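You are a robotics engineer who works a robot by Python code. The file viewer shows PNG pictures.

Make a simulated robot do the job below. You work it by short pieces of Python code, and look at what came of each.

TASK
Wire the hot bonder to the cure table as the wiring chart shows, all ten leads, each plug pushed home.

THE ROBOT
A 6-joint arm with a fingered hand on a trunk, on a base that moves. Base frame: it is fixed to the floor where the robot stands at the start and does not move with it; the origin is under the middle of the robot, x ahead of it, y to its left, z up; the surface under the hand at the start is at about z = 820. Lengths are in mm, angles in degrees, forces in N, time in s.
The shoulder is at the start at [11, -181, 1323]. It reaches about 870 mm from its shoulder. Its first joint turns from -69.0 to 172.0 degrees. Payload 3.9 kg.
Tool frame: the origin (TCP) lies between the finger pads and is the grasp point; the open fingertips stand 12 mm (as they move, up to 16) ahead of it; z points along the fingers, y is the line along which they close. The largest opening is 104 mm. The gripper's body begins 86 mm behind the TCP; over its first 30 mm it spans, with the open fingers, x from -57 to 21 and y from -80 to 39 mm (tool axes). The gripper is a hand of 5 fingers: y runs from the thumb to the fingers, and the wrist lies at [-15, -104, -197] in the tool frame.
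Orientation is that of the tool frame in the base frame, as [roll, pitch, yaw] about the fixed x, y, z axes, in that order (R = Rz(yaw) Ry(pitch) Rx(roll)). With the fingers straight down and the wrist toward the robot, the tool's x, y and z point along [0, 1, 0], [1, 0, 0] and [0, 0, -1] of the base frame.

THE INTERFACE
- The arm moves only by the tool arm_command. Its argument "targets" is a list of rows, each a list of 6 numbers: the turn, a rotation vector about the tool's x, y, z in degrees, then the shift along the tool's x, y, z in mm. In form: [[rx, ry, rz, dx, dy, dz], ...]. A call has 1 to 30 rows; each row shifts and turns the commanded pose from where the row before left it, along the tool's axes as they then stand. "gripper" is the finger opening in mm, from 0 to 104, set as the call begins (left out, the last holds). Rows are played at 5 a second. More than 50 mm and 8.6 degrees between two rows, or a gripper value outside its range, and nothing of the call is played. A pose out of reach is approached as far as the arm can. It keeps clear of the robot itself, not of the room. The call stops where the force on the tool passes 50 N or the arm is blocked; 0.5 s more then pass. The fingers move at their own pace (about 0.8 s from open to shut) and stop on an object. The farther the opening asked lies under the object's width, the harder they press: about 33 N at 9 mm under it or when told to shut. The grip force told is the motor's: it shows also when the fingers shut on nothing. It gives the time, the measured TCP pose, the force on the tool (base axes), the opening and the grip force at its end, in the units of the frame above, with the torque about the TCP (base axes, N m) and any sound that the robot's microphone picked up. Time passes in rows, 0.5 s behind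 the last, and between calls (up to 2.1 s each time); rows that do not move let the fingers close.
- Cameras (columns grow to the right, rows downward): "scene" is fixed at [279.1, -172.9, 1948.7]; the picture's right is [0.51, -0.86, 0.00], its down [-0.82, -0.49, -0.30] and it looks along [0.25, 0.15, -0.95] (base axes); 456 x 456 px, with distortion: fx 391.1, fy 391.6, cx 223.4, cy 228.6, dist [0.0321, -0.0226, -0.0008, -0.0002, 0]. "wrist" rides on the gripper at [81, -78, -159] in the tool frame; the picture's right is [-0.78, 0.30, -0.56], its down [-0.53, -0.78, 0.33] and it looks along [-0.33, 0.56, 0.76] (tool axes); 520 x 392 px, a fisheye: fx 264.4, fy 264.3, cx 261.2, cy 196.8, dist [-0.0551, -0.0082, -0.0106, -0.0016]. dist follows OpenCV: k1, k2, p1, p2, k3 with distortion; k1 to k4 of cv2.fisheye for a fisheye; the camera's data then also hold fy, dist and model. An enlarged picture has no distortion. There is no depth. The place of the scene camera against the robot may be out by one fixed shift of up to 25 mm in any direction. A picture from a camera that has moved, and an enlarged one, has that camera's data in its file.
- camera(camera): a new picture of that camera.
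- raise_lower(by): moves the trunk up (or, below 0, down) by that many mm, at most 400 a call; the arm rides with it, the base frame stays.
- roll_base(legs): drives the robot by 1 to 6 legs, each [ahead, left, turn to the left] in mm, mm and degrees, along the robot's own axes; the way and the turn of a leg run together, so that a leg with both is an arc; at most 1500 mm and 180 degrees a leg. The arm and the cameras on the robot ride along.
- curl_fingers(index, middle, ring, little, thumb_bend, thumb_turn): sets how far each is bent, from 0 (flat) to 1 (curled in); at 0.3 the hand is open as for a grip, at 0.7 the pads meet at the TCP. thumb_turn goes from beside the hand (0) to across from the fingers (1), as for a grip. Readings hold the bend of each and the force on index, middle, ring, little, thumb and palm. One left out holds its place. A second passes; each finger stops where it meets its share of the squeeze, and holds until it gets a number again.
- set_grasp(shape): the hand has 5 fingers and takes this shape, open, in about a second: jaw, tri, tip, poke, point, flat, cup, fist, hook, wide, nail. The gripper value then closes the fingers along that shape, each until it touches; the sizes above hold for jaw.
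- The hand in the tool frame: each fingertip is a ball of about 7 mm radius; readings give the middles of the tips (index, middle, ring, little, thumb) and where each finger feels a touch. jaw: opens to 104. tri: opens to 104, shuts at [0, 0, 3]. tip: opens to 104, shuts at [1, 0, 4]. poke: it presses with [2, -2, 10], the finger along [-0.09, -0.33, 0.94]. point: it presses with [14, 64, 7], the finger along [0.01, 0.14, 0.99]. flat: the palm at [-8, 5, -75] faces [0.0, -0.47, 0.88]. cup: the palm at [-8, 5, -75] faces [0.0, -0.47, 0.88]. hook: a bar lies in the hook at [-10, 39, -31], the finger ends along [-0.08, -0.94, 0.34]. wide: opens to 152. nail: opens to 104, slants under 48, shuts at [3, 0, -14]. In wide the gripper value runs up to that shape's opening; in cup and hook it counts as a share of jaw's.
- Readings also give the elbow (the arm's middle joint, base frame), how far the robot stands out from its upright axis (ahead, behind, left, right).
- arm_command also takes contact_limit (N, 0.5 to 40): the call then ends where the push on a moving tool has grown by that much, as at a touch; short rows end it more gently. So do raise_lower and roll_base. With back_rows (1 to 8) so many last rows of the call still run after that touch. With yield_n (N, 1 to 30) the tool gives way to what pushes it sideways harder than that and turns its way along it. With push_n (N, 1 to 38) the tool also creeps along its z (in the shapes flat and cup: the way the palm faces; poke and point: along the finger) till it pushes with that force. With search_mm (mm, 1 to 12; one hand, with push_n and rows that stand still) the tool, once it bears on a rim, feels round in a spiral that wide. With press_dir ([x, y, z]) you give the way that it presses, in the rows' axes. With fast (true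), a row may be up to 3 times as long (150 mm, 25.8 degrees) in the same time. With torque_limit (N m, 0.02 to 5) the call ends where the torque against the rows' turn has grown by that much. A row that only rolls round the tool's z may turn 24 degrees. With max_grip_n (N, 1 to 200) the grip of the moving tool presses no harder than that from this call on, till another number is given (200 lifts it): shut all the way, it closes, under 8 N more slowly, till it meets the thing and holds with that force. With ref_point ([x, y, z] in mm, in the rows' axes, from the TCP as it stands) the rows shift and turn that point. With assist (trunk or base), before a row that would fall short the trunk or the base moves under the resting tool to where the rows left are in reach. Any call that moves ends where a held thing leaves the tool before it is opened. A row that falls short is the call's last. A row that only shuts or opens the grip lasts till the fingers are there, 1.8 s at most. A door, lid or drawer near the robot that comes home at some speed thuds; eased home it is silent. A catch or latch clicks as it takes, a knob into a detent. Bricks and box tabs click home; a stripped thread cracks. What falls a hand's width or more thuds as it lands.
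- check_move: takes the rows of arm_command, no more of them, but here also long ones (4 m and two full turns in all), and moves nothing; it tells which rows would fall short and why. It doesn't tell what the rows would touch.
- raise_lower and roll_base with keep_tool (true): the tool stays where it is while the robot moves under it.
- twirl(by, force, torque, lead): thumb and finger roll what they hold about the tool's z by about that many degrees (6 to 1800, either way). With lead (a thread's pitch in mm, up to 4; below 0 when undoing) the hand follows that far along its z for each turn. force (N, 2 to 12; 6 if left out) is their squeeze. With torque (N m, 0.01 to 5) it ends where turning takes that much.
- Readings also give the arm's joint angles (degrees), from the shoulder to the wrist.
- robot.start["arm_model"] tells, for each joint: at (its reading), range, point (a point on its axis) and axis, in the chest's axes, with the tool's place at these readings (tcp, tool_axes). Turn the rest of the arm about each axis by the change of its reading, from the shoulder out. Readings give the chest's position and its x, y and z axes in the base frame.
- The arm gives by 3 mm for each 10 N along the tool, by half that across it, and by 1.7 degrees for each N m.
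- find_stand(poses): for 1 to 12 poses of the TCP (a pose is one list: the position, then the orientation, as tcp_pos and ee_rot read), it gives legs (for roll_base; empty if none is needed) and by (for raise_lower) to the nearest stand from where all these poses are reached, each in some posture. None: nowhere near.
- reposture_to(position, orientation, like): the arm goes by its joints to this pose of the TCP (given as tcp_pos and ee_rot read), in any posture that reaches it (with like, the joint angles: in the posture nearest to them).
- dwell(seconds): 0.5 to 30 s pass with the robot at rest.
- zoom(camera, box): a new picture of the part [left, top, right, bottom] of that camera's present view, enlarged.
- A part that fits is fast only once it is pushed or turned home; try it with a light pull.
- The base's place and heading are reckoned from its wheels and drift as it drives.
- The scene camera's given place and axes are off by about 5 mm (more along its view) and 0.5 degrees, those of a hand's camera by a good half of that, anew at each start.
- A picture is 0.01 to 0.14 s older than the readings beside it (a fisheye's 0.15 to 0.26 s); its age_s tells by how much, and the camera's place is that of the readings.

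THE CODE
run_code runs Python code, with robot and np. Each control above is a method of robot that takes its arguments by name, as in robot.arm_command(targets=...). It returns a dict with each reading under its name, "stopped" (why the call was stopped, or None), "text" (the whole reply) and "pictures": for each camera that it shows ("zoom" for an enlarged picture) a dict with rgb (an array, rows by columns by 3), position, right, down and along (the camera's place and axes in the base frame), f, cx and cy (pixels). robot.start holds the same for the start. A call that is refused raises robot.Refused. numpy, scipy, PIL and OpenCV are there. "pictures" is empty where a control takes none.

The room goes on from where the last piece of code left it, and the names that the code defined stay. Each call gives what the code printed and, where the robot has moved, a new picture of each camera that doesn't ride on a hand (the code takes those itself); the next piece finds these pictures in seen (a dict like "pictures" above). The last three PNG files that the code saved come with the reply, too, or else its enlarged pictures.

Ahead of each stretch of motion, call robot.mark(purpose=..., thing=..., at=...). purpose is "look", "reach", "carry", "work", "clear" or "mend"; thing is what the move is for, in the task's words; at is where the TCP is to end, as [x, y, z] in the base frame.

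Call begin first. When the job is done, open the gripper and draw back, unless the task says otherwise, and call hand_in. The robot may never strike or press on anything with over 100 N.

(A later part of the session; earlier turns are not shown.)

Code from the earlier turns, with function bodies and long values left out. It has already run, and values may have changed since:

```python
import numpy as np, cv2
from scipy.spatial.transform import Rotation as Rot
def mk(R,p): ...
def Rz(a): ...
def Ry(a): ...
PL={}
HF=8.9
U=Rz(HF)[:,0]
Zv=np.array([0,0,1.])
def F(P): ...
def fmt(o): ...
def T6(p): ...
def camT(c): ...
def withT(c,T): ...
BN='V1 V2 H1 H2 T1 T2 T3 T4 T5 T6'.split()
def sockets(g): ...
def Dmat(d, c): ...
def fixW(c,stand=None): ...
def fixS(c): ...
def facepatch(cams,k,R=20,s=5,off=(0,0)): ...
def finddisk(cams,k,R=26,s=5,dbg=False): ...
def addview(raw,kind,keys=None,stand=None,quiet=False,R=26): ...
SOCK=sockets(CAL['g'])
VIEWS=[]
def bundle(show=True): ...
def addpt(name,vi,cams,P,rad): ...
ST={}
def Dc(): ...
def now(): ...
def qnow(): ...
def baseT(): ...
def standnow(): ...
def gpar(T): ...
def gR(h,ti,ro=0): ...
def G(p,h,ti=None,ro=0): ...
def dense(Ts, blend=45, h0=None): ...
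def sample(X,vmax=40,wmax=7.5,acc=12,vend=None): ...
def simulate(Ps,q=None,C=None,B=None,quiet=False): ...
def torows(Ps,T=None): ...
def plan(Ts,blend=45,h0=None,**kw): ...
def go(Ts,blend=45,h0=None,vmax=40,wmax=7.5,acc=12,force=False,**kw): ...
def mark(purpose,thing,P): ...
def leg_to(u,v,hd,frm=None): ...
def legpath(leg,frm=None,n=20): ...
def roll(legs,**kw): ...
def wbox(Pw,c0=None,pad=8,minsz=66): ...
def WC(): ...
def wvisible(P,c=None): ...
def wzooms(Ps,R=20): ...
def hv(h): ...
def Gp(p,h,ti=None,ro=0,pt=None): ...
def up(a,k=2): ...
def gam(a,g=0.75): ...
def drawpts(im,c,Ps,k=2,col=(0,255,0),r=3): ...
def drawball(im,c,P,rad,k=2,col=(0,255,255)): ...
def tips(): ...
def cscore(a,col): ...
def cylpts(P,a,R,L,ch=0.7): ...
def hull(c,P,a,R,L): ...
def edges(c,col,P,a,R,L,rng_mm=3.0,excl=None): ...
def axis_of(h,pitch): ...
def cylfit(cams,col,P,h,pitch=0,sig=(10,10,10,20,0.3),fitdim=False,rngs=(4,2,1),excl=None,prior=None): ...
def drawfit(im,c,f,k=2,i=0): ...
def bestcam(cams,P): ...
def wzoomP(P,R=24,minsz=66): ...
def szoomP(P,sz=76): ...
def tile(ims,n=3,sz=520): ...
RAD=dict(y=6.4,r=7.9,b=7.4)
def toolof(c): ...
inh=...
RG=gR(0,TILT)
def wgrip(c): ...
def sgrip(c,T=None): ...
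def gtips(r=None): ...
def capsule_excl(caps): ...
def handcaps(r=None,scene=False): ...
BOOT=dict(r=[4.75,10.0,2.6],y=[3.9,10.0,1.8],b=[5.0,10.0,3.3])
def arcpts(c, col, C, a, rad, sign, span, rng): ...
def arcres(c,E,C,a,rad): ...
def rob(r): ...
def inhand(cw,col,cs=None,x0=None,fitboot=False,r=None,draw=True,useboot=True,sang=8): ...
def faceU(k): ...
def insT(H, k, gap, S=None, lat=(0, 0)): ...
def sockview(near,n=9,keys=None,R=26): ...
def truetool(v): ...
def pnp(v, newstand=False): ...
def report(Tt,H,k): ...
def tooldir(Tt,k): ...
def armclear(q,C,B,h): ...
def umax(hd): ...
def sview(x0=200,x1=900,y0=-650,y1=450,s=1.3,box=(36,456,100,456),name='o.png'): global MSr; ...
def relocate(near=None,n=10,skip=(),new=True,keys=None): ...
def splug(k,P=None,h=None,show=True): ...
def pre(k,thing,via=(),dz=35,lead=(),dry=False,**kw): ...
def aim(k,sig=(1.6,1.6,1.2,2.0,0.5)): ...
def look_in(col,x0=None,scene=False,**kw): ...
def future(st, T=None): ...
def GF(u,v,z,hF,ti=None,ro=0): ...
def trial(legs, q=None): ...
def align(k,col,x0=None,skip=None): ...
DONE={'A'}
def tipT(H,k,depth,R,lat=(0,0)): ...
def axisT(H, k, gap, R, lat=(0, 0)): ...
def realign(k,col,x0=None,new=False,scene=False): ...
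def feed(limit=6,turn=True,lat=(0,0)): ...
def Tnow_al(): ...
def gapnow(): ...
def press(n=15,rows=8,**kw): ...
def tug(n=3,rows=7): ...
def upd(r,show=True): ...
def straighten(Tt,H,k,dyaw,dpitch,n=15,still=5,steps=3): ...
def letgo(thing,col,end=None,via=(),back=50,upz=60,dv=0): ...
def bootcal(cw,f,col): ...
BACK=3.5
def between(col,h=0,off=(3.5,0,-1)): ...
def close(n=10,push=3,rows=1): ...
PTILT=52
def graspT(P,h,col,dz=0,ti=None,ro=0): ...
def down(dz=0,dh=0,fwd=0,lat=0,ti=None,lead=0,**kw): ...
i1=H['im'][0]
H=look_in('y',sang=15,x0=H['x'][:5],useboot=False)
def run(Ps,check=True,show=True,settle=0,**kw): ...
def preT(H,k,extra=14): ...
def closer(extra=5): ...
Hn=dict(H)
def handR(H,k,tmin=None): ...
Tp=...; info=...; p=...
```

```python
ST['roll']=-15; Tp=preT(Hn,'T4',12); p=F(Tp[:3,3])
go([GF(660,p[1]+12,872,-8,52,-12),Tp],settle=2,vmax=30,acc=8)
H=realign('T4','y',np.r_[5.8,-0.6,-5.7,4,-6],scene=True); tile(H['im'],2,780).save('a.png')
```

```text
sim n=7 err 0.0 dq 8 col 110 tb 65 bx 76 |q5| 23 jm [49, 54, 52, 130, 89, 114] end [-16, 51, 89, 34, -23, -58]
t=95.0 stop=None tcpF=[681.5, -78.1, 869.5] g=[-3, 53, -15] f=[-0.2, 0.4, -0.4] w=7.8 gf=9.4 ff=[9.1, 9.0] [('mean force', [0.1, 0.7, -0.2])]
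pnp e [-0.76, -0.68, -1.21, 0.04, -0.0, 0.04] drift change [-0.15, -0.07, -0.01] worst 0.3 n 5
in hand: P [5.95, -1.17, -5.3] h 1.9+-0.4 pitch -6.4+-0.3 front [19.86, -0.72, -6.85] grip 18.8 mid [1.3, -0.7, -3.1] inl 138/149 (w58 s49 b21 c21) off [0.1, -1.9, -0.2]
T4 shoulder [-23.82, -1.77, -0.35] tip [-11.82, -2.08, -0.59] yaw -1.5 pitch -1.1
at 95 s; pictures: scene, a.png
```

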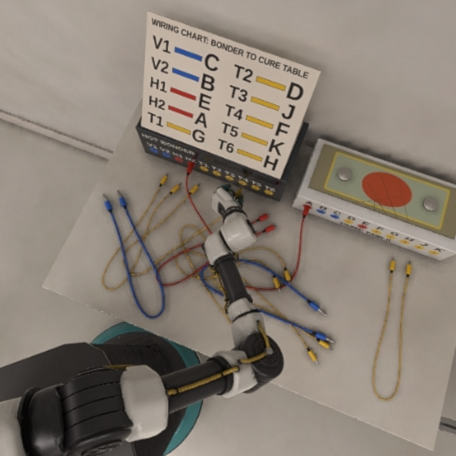

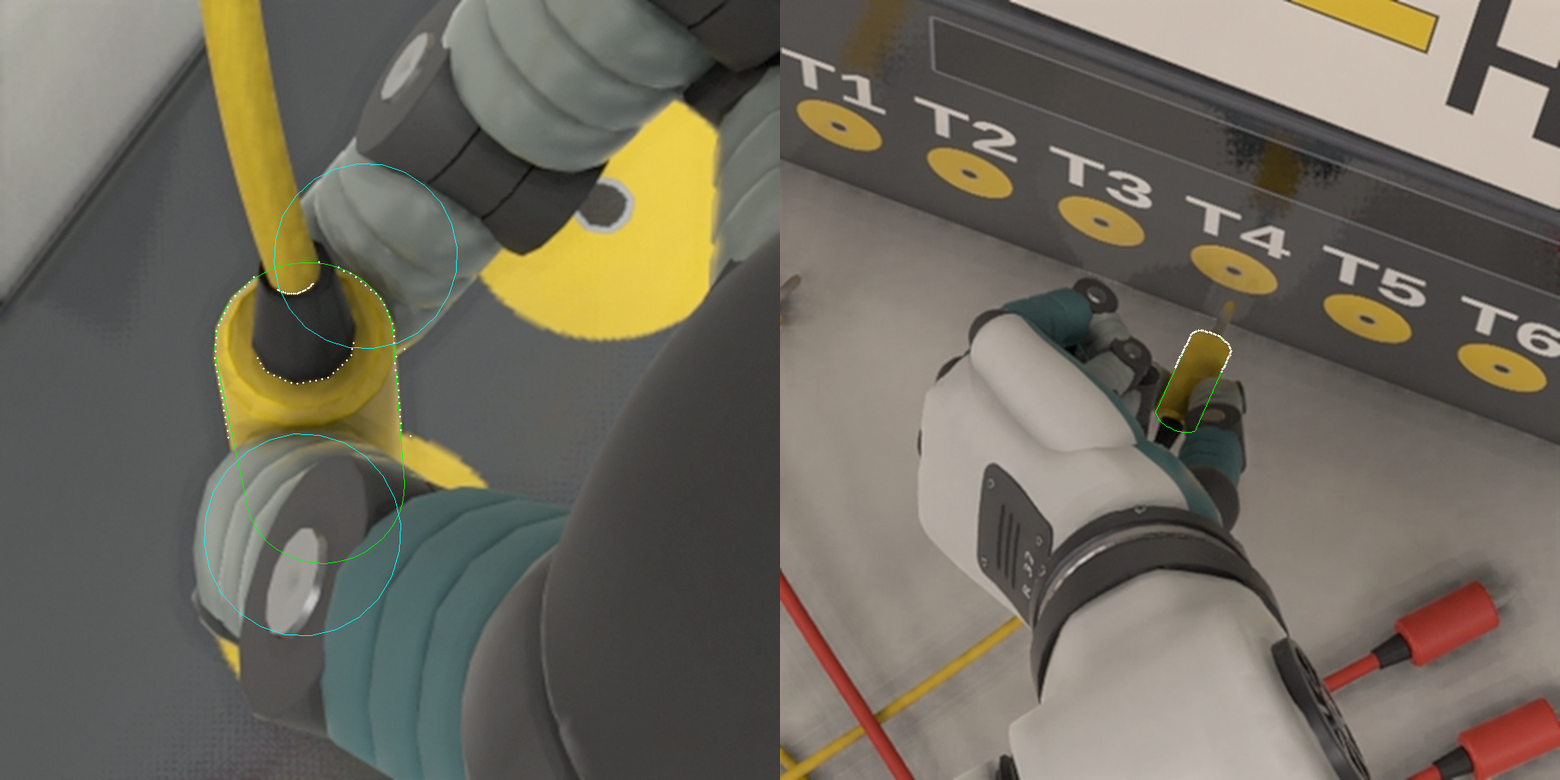

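```python
ST['yb']=1.0
def handR(H,k,tmin=None):
    T=insT(H,k,0); g=gpar(T); tm=(40.5 if k in BN else 39) if tmin is None else tmin
    return Rz(ST['yb'])@Rot.from_rotvec(faceU(k)*np.radians(ST['roll'])).as_matrix()@gR(g[0],np.clip(g[1],tm,57),0)
def check(col=None,scene=True):
    k,H,Tt,r0=ST['al']; Ws,ks=sockview(SOCK[k],n=12); v=addview(Ws,'W',keys=[x for x in ks if x!=k and x not in DONE],quiet=True); VIEWS.pop()
    T=pnp(v) if len(v['ob'])>=2 else Tnow_al()
    H2=look_in(H['col'],x0=H['x'][:5],sang=15); report(T,H2,k); ST['ck']=(T,H2); print('moment',np.round(F(ST['r']['moment']),2).tolist())
    tile([H2['im'][0],up(gam(szoomP(SOCK[k])['rgb']))],2,700).save('a.png'); return T,H2
mark('work','first plug of a yellow lead, into socket T4',insT(H,'T4',0)[:3,3])
feed(limit=5); check();
```

```text
t=97.4 stop=stopped in row 9: the force on the tool changed by as much as was asked; th tcpF=[700.8, -78.0, 869.9] g=[0, 54, -15] f=[-1.4, -1.2, -0.5] w=7.7 gf=10.1 ff=[9.4, 9.8] 
gap by the hand 4.1  pinch off axis -1.1 0.4
pnp e [0.05, -0.62, -0.89, 0.03, -0.03, -0.05] drift change [-0.12, -0.02, -0.0] worst 2.2 n 6
in hand: P [5.94, -1.11, -5.12] h 0.4+-0.5 pitch -4.8+-0.4 front [19.89, -1.01, -6.3] grip 18.8 mid [1.3, -0.7, -3.1] inl 81/89 (w47 s0 b21 c21) off [-0.0, -0.0, 0.0]
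T4 shoulder [-5.69, 0.84, -0.05] tip [6.31, 0.9, 0.28] yaw 0.3 pitch 1.6
moment [-0.01, 0.03, -0.05]
at 97 s; pictures: scene, a.png
```

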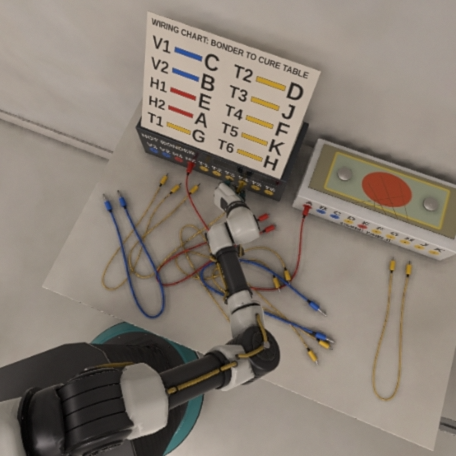

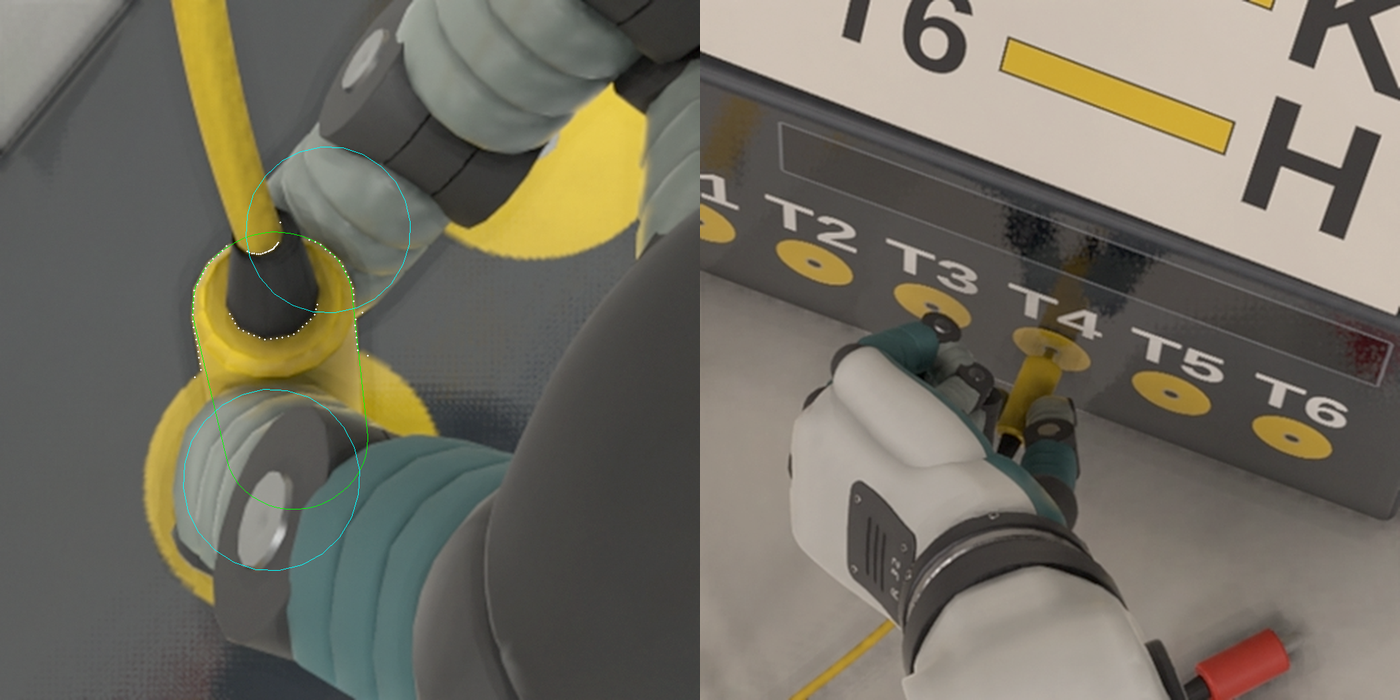

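```python
r=press(13,8,max_grip_n=18); check();
```

```text
t=99.3 stop=None tcpF=[706.1, -77.4, 868.3] g=[0, 53, -15] f=[-9.2, -0.7, 0.3] w=6.4 gf=18.0 ff=[19.1, 20.3] [('mean force', [-9.0, -0.3, 0.4]), ('heard', 'snap')]
gap by the hand -1.2  pinch off axis -0.5 -1.2
pnp e [0.2, 0.15, -0.87, -0.01, -0.01, -0.03] drift change [-0.06, -0.06, -0.01] worst 0.4 n 6
in hand: P [4.38, -0.81, -1.44] h 5.5+-0.5 pitch 8.3+-0.4 front [18.17, 0.52, 0.58] grip 16.5 mid [2.0, -1.0, -2.4] inl 46/88 (w56 s0 b21 c11) off [-0.0, 0.0, 0.0]
T4 shoulder [-4.0, 4.04, 5.41] tip [7.57, 5.78, 8.07] yaw 8.6 pitch 12.8
moment [0.01, 0.02, -0.05]
at 99 s; pictures: scene, a.png
```

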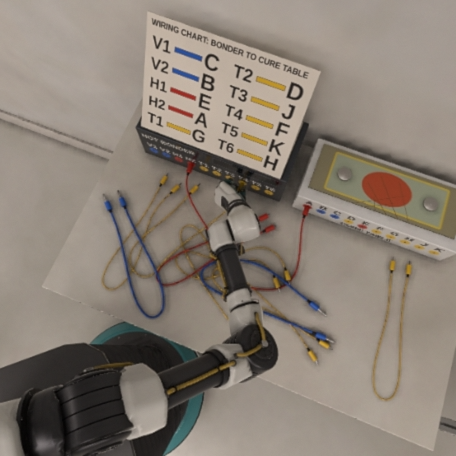

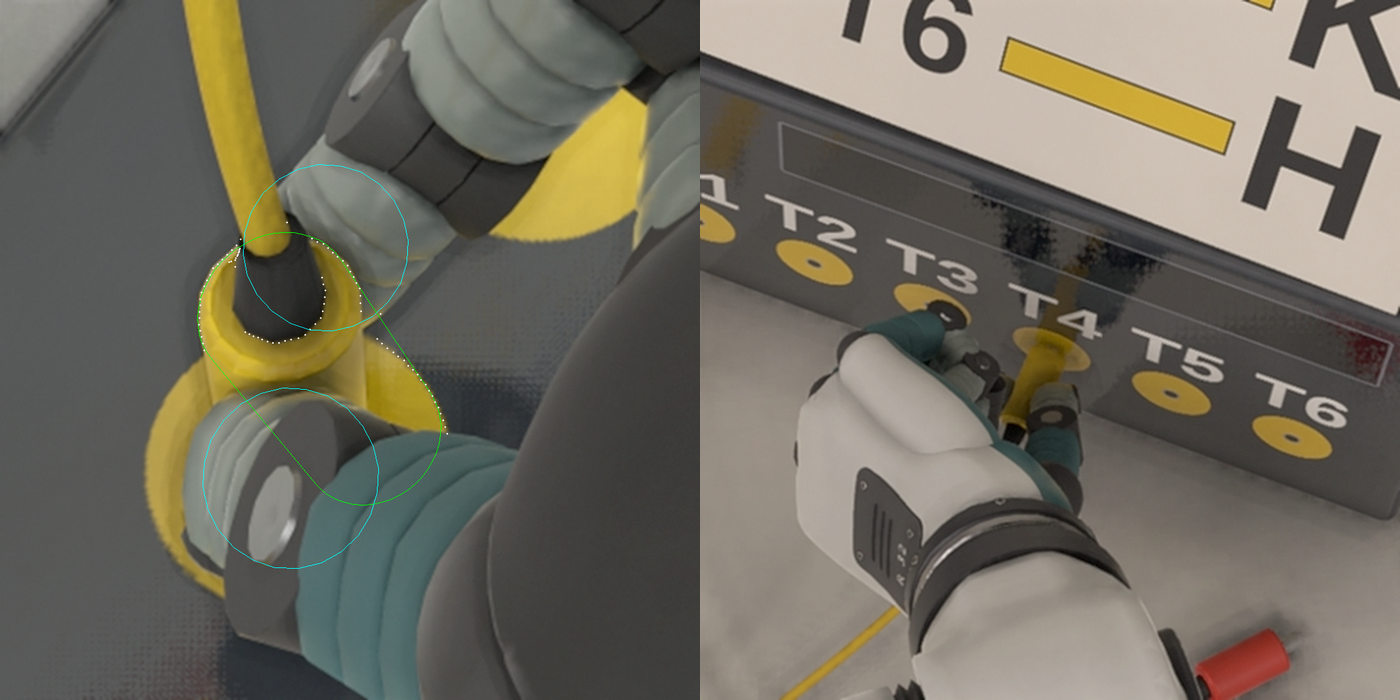

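```python
tug(3,6); DONE.add('T4')
inh=inh.replace("o=solve(xi+d,(3,2,1.2,0.8,0.8))","o=solve(xi+d,(1.2,1.2,0.8,0.8) if (x0 is not None and not any(d)) else (3,2,1.2,0.8,0.8))"); _B=BOOT; exec(inh); BOOT=_B
ims=[splug(k) for k in ('y2a','y1a','y1b')]; tile(ims,3).save('a.png')
```

```text
t=100.6 stop=None tcpF=[703.4, -77.0, 868.3] g=[0, 54, -15] f=[3.9, -1.1, -0.8] w=5.8 gf=18.0 ff=[16.7, 17.0] [('mean force', [1.7, -0.6, -0.7])]
gap by the hand 1.3  pinch off axis 0.1 -1.2
y2a F [664.5  55.4 826.6] hF -20.9 inl 106 120 moved 0.2
y1a F [657.8 155.7 826.6] hF -5.4 inl 103 120 moved 0.2
y1b F [644.7 110.3 826.6] hF -21.9 inl 107 120 moved 0.2
at 101 s; pictures: scene, a.png
```

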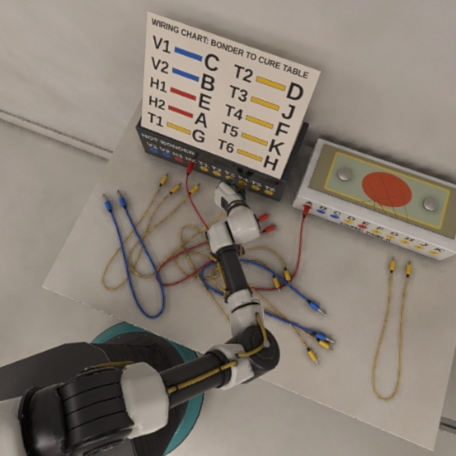

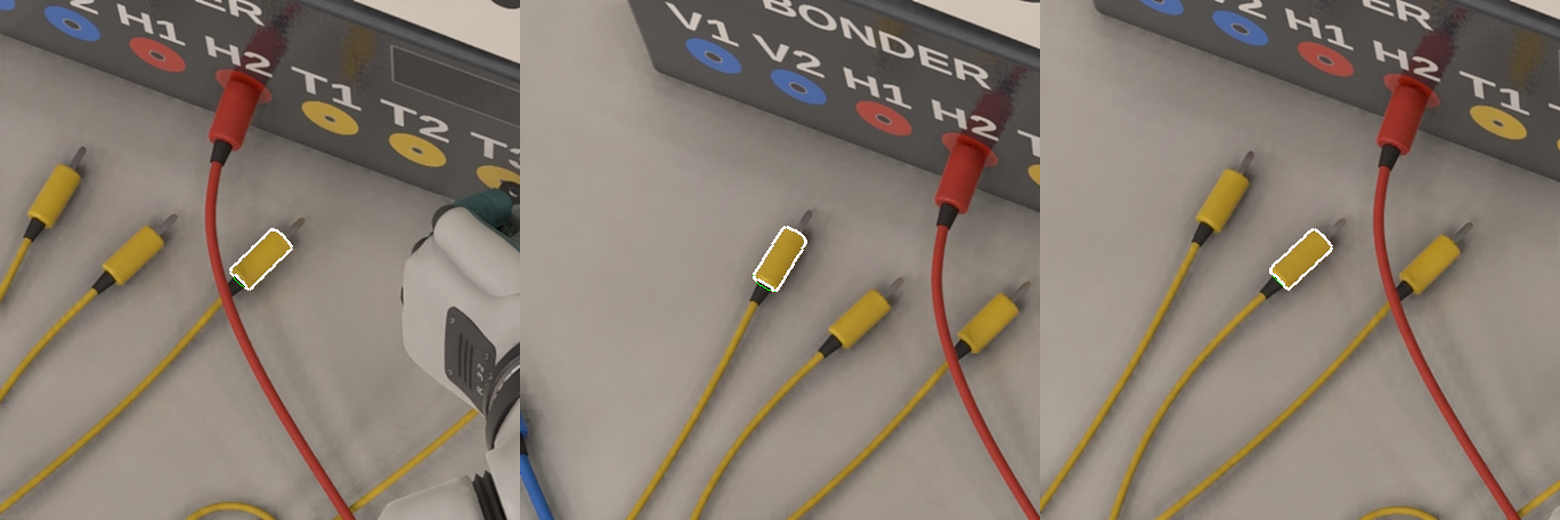

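```python
def leave(thing,col,then):
    # open, draw back, and flow on through the poses in then
    T=now(); T1=mk(T[:3,:3],T[:3,3]-12*U+22*Zv); T2=mk(T[:3,:3],T[:3,3]-35*U+50*Zv)
    Ps=[T,T]+sample(dense([T,T1,T2]+list(then),blend=35),vmax=38,acc=8); info=simulate(Ps)
    assert info['err']<1 and info['tb']>5 and info['bx']>5 and info['dq']<30
    return Ps
def runleave(thing,col,Ps,thing2,at2,opening,ncl=6):
    mark('clear',thing,Ps[min(ncl,len(Ps))-1][:3,3]); rows=torows(Ps)
    tx=robot.check_move(targets=rows[:30])['text']
    if 'every row' not in tx: print(tx); raise RuntimeError('not in reach')
    mark('reach',thing2,at2)
    return run(Ps,check=False,gripper=opening,settle=1 if len(Ps)<30 else 0)
P,h=PL['y2a']; Pr=P+8*hv(h)-24*hv(h+90)
Ps=leave('',"y",[graspT(Pr,h,'y',70),graspT(Pr,h,'y',19)])
runleave('first plug of the yellow lead T4-F','y',Ps,'second plug of the yellow lead T4-F',graspT(P,h,'y')[:3,3],23)
i1=aim('y2a'); w=robot.camera(camera='wrist')['pictures']['wrist']; tile([i1,up(gam(w['rgb']))],2,780).save('a.png')
```

```text
sim n=13 err 0.0 dq 14 col 91 tb 51 bx 56 |q5| 20 jm [43, 48, 46, 119, 81, 99] end [-3, 25, 84, -10, -26, -24]
t=105.4 stop=None tcpF=[654.1, 32.2, 849.1] g=[-21, 52, 0] f=[-1.0, 0.6, 0.4] w=22.0 gf=0.0 ff=[0.1, 0.0] 
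aim y2a dP [0.4, -0.0, 0.6] dh 0.1 pitch 0.0 inl 79 81
at 105 s; pictures: scene, a.png
```

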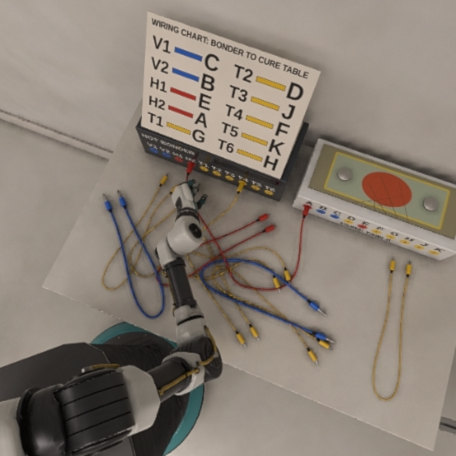

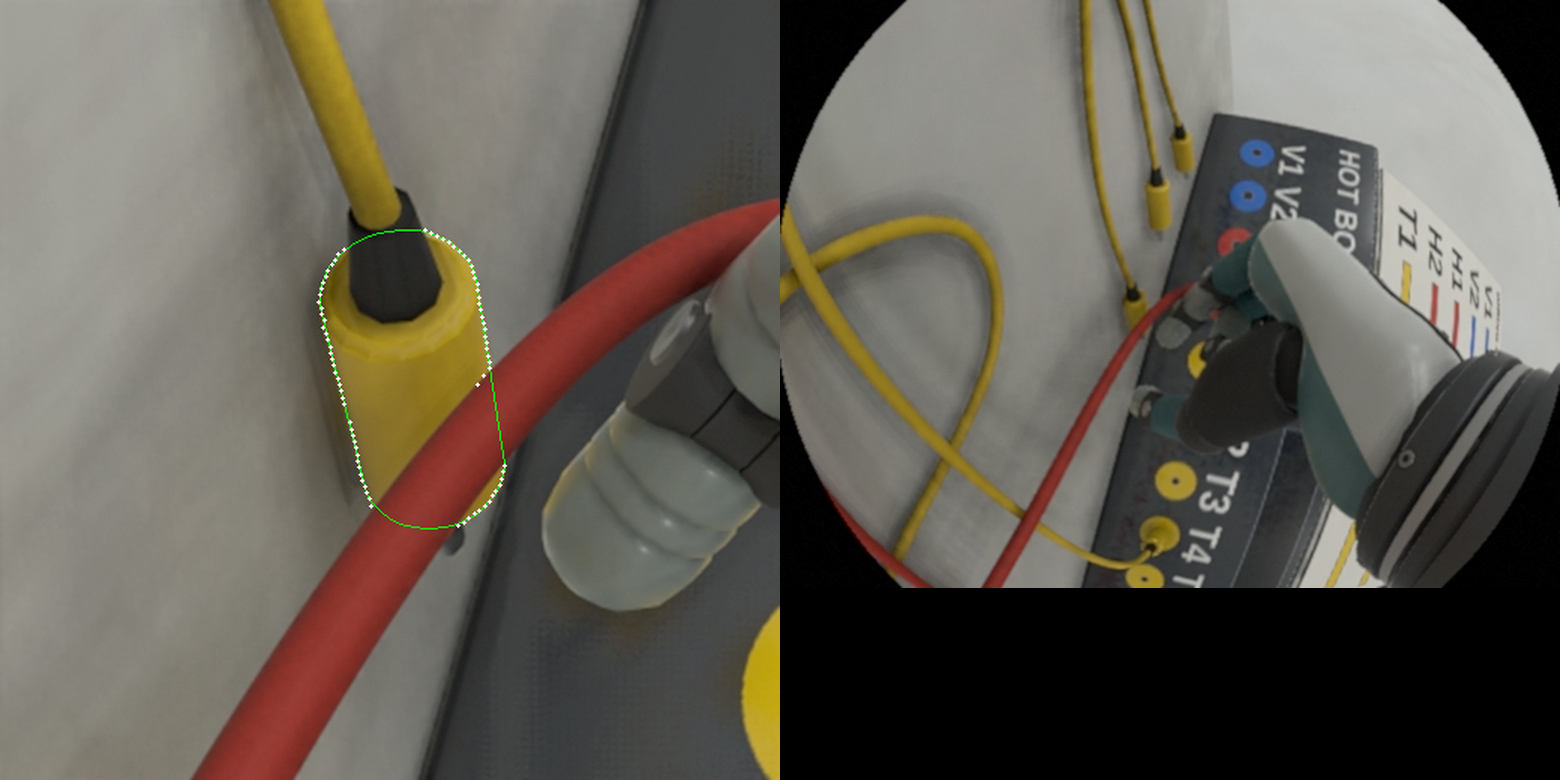

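```python
i1=down(); g=ST['down']
ok=g['n']>45
if ok: close(10,3,3)
i2=between('y'); tile([i1,i2],2,780).save('a.png')
```

```text
t=107.8 stop=stopped in row 5: the force on the tool changed by as much as was asked; th tcpF=[660.8, 59.5, 833.4] g=[-20, 52, 0] f=[0.9, -1.4, 2.1] w=23.3 gf=0.1 ff=[0.1, 0.0] 
plug from between the tips [2.8, -1.2, -3.6] h -2.6 inl 86 86 tips [[-2.1, 20.6, 3.4], [-3.6, -18.3, 3.7]] None
t=109.9 stop=None tcpF=[660.0, 60.1, 835.8] g=[-21, 52, 0] f=[1.8, 0.7, 7.5] w=0.1 gf=4.7 ff=[7.6, 7.0] [('mean force', [0.9, 0.6, 5.6])]
plug from between the tips [2.7, 1.9, -0.1] h -1.0 inl 6 15 tips [[-3.0, 3.4, -2.4], [-2.4, -7.2, 2.6]] [[2.0, 2.6, 5.0], None, None, None, [0.0, -1.0, 5.1]]
at 110 s; pictures: scene, a.png
```

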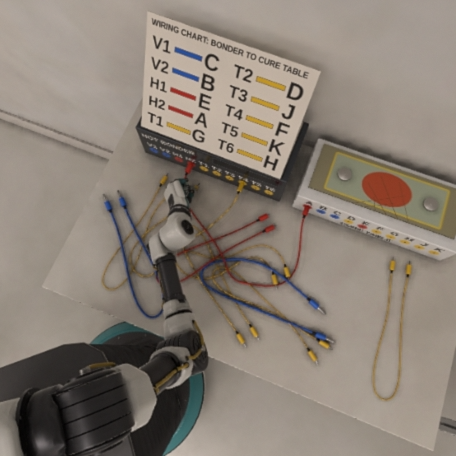

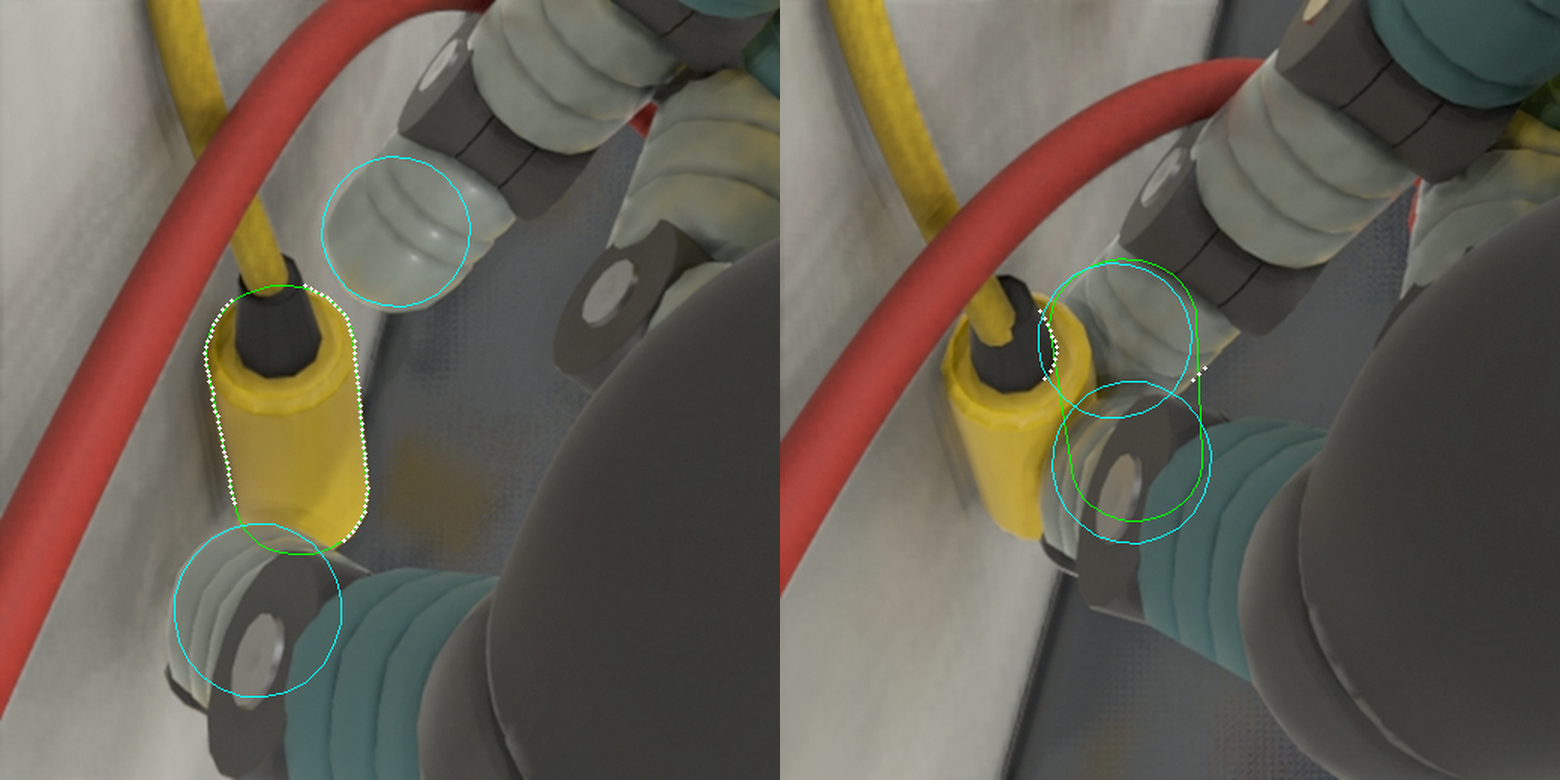

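```python
mark('mend','second plug of the yellow lead T4-F, missed pinch',graspT(*PL['y2a'],'y')[:3,3])
r=upd(robot.arm_command(targets=[[0]*6]*3,gripper=23))
i1=between('y',0,(3,-1,-6))
def settle_on(col,target=(3.5,0,None),limit=8,rows=2):
    # shift so that the measured plug lies as wanted between the tips
    g=ST['down']; gt=gtips(); mid=(gt[0]+gt[4])/2; Rl=Ry(ST['ti']-47); d=Rl.T@(g['P']-mid)
    want=np.array([target[0],target[1],-max(0.2,7.2-RAD[col]) if target[2] is None else target[2]]); sh=RG.T@Rl@(d-want); print('shift',(d-want).round(1))
    return upd(robot.arm_command(targets=[[0,0,0]+[float(x) for x in sh/rows]]*rows,contact_limit=limit))
i1.save('a.png')
```

```text
t=112.9 stop=None tcpF=[661.2, 62.4, 837.0] g=[-20, 52, 0] f=[-2.4, -0.8, -0.9] w=21.2 gf=0.0 ff=[0.1, 0.1] [('mean force', [-1.4, -0.9, 0.6])]
plug from between the tips [2.9, 0.7, -3.5] h 1.0 inl 5 17 tips [[-2.2, 19.2, 3.3], [-3.7, -20.7, 3.6]] None
at 113 s; pictures: scene, a.png
```

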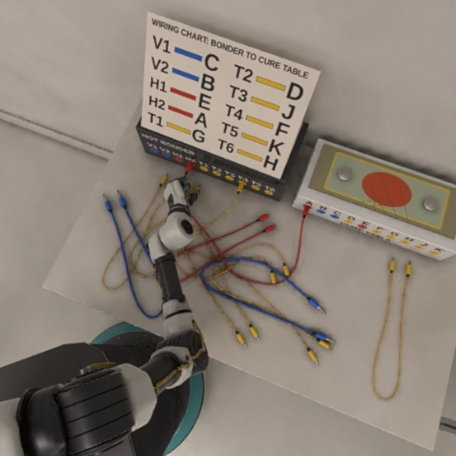

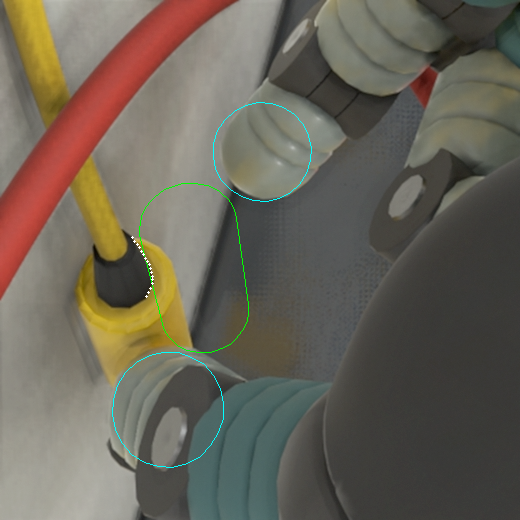

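```python
def findlying(k,P=None,h=None,span=12,scene=True):
    P0,h0=PL[k]; P0=P0 if P is None else P; h0=h0 if h is None else h; col=k[0]
    c=wzoomP(P0,R=40,minsz=90); cw=fixW(c); Tt=Dc()@toolof(c); Gm=Tt@mk(RG.T,np.zeros(3))
    ex=capsule_excl([((Gm@np.r_[A,1])[:3],(Gm@np.r_[B,1])[:3],R) for A,B,R in handcaps()]); best=None
    for d in np.arange(-span,span+1,4.):
        f=cylfit([cw],col,P0+d*hv(h0+90),h0,sig=(6,6,1.2,8,0.5),rngs=(3,1.5),excl=ex)
        if best is None or f['n']>best['n']: best=f
    f=cylfit([cw],col,best['P'],best['h'],sig=(9,9,9,5,0.5),rngs=(1,1),excl=ex,prior=lambda x:[(x[2]-P0[2])/1.2])
    print(k,'F',F(f['P']),'hF %.1f'%(f['h']-HF),f['n'],f['ne'],f['sd'][:4].round(1)); im=up(gam(c['rgb']),1); drawfit(im,cw,f,1)
    ST['aim']=(k,f,Tt,c); return im
i1=findlying('y2a'); b=fixS(szoomP(PL['y2a'][0])); im=up(gam(b['rgb']),1); f=ST['aim'][1]; drawfit(im,b,dict(f,E=[([],0)]),1); tile([i1,im],2,780).save('a.png'); print(F(tips()[[0,4]]))
```

```text
y2a F [662.7  51.  827. ] hF -18.3 73 75 [1.7 0.4 0.5 0.7]
[[672.1  79.7 834. ]
 [656.8  42.8 834.1]]
at 113 s; pictures: a.png
```

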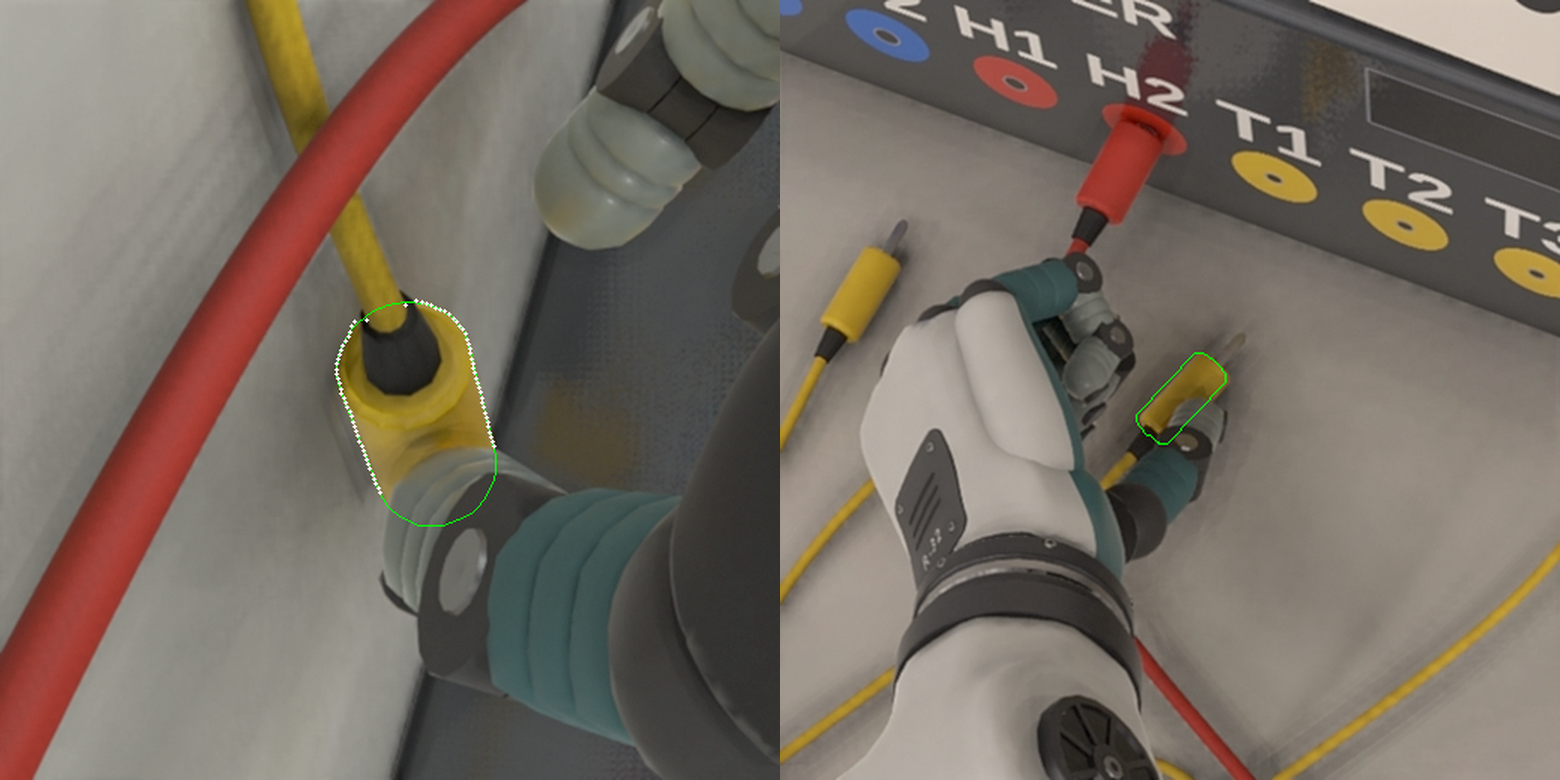

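```python
def down(dz=-0.5,dh=0,fwd=0,lat=0,ti=None,lead=0,over=16,limit=6,**kw):
    ti=PTILT if ti is None else ti
    k,f,Tt,c=ST['aim']; h=f['h']+dh; Tg=graspT(f['P']+fwd*hv(h)+lat*hv(h+90),h,k[0],dz,ti)
    Tm=mk(Tg[:3,:3],Tg[:3,3]+over*Zv); Ps=[Tt]*lead+sample(dense([Tt,Tm,Tg],blend=min(8,over/2)),vmax=12,acc=6); info=simulate(Ps,quiet=True); assert info['err']<1
    r=upd(robot.arm_command(targets=torows(Ps,Tt),contact_limit=limit,**kw)); ST['ti']=ti
    im=between(k[0],-dh,[BACK-fwd,-lat,-max(0.5,7.8-RAD[k[0]])])
    g=ST['down']; gt=gtips(); d=Ry(ti-47)@(g['P']-(gt[0]+gt[4])/2)
    ST['ok']=bool(g['n']>50 and abs(d[1])<3 and d[2]>-2.3 and 0.5<d[0]<6.5); print('ok',ST['ok']); return im
i1=down(over=7)
if ST['ok']: close(10,4,3)
i2=between('y'); tile([i1,i2],2,780).save('a.png')
```

```text
t=114.3 stop=stopped in row 3: the force on the tool changed by as much as was asked; th tcpF=[658.6, 49.1, 830.1] g=[-19, 52, 0] f=[0.4, -0.2, 3.0] w=20.2 gf=0.1 ff=[0.1, 0.8] 
plug from between the tips [2.4, 1.7, -1.0] h 3.6 inl 91 92 tips [[-2.0, 17.3, 0.1], [-2.9, -20.6, 2.0]] [None, None, None, None, [2.6, -22.6, 11.5]]
ok True
t=116.4 stop=None tcpF=[657.1, 49.7, 829.6] g=[-19, 52, 0] f=[0.6, 1.5, 3.6] w=3.0 gf=9.7 ff=[13.0, 10.4] [('mean force', [0.3, 0.8, 3.9])]
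plug from between the tips [3.4, -0.0, -2.0] h 1.5 inl 55 57 tips [[-2.9, 10.3, 1.8], [-3.9, -10.2, 2.2]] [[1.0, 8.4, 5.7], None, None, None, [0.2, -3.7, 3.3]]
at 116 s; pictures: scene, a.png
```

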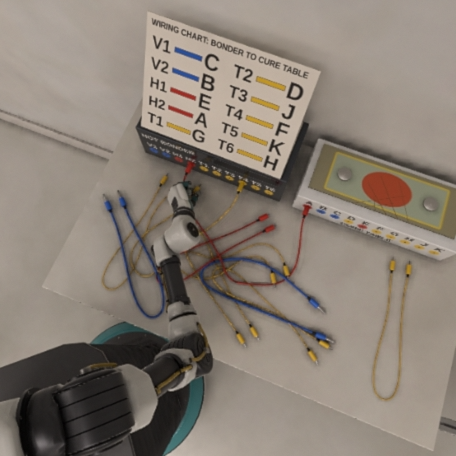

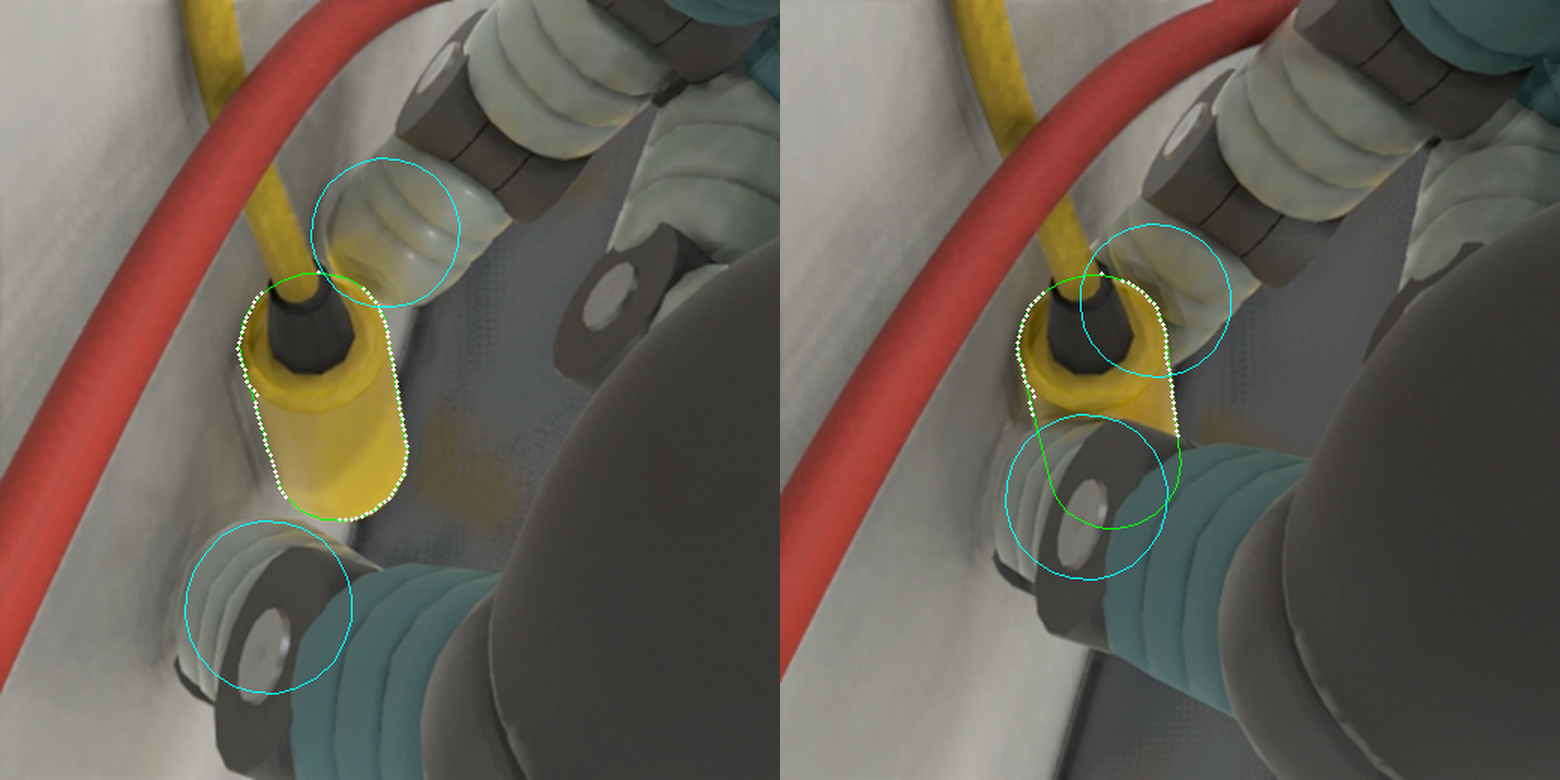

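```python
Hy=dict(h=2,pitch=-4,a=axis_of(2,-4),front=np.array([19.5,0,-6.3]),col='y'); ST['roll']=0
R_=(-27,-265,32)
T=now(); p=F(T[:3,3])
lift=[GF(p[0]+2,p[1]-2,p[2]+14,-19,52),GF(p[0]+8,p[1]-30,p[2]+32,-25,52),GF(635,-15,895,-35,50,-8)]
trial([('arm',lift),('base',R_),('arm',[GF(625,-480,885,-15,51),preT(Hy,'F',12)])]); print(legpath(leg_to(*R_))[::5])
mark('carry','second plug of the yellow lead, to socket F',preT(Hy,'F')[:3,3])
r=go(lift,vmax=18,acc=4,blend=20,settle=1)
H=look_in('y',sang=15); H['im'][0].save('a.png')
```

```text
sim n=6 err 0.0 dq 9 col 79 tb 39 bx 100 |q5| 23 jm [60, 45, 47, 151, 63, 143] end [-6, 29, 97, -12, -52, -16]
  base: tcp [ 609. -464.  895.] [-45.  50.  -8.]
sim n=10 err 0.0 dq 32 col 103 tb 99 bx 78 |q5| 16 jm [48, 52, 47, 61, 63, 51] end [-1, 53, 72, 103, -31, -121]
[[ -26.2   67.1   42.3]
 [ -20.9  -15.9   39.7]
 [ -19.2  -99.    37.1]
 [ -21.2 -182.1   34.6]
 [ -27.  -265.    32. ]]
sim n=10 err 0.0 dq 6 col 79 tb 39 bx 99 |q5| 23 jm [60, 45, 47, 151, 63, 143] end [-6, 29, 97, -12, -52, -16]
t=118.8 stop=None tcpF=[635.5, -15.1, 893.6] g=[-35, 50, -8] f=[-0.4, 0.8, -0.8] w=2.1 gf=4.1 ff=[5.9, 5.6] 
in hand: P [4.05, 3.17, -3.94] h 15.4+-0.6 pitch 1.7+-0.4 front [17.54, 6.89, -3.52] grip 15.8 mid [2.6, 1.5, -3.9] inl 48/87 (w66 s0 b21 c0) off [0.0, 0.0, 0.0]
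at 119 s; pictures: scene, a.png
```

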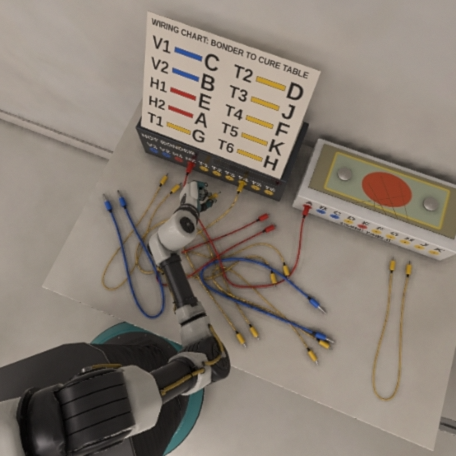

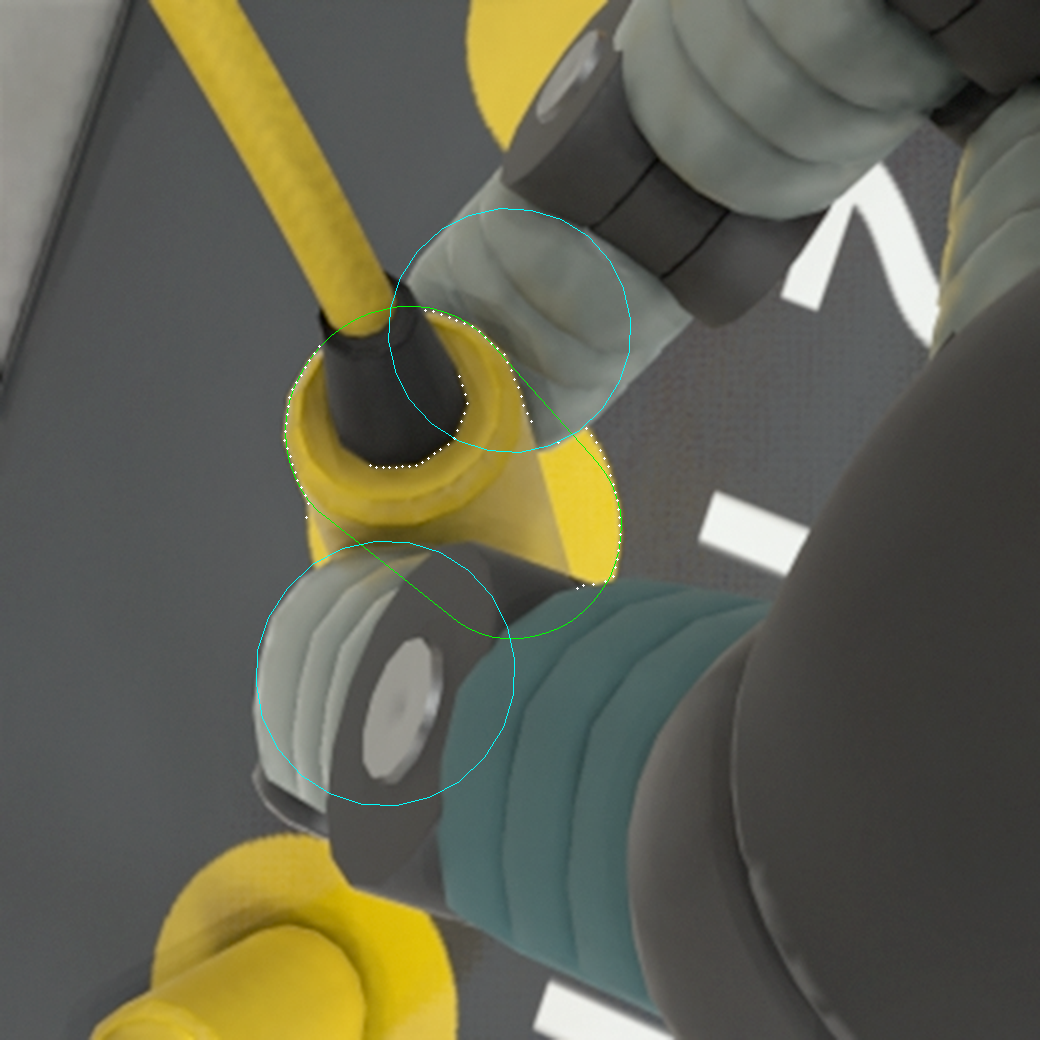

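```python
r=upd(robot.dwell(seconds=0.5)); print(r['fingertips'],r.get('touch'),r['bend'])
H=look_in('y',sang=15,x0=[5,0.5,-5,2,0]); H['im'][0].save('a.png')
```

```text
t=122.0 stop=None tcpF=[635.6, -15.0, 893.6] g=[-35, 50, -8] f=[0.1, 0.2, 0.2] w=2.0 gf=4.5 ff=[5.8, 5.6] [('mean force', [0.2, -0.1, -0.5])]
[[1.0, 12.5, 4.8], [-6.9, -2.6, -56.9], [-25.2, -3.8, -64.1], [-37.5, -6.5, -69.3], [1.1, -9.6, 4.4]] [[1.5, 7.2, 5.5], None, None, None, [-0.2, -3.7, 4.5]] [0.64, 1.0, 1.0, 1.0, 0.7, 1.0]
in hand: P [6.33, 0.81, -4.2] h -0.8+-0.5 pitch 8.5+-0.4 front [20.17, 0.61, -2.13] grip 17.6 mid [2.6, 1.5, -3.9] inl 80/84 (w42 s0 b21 c21) off [-0.0, -0.0, -0.0]
at 122 s; pictures: scene, a.png
```

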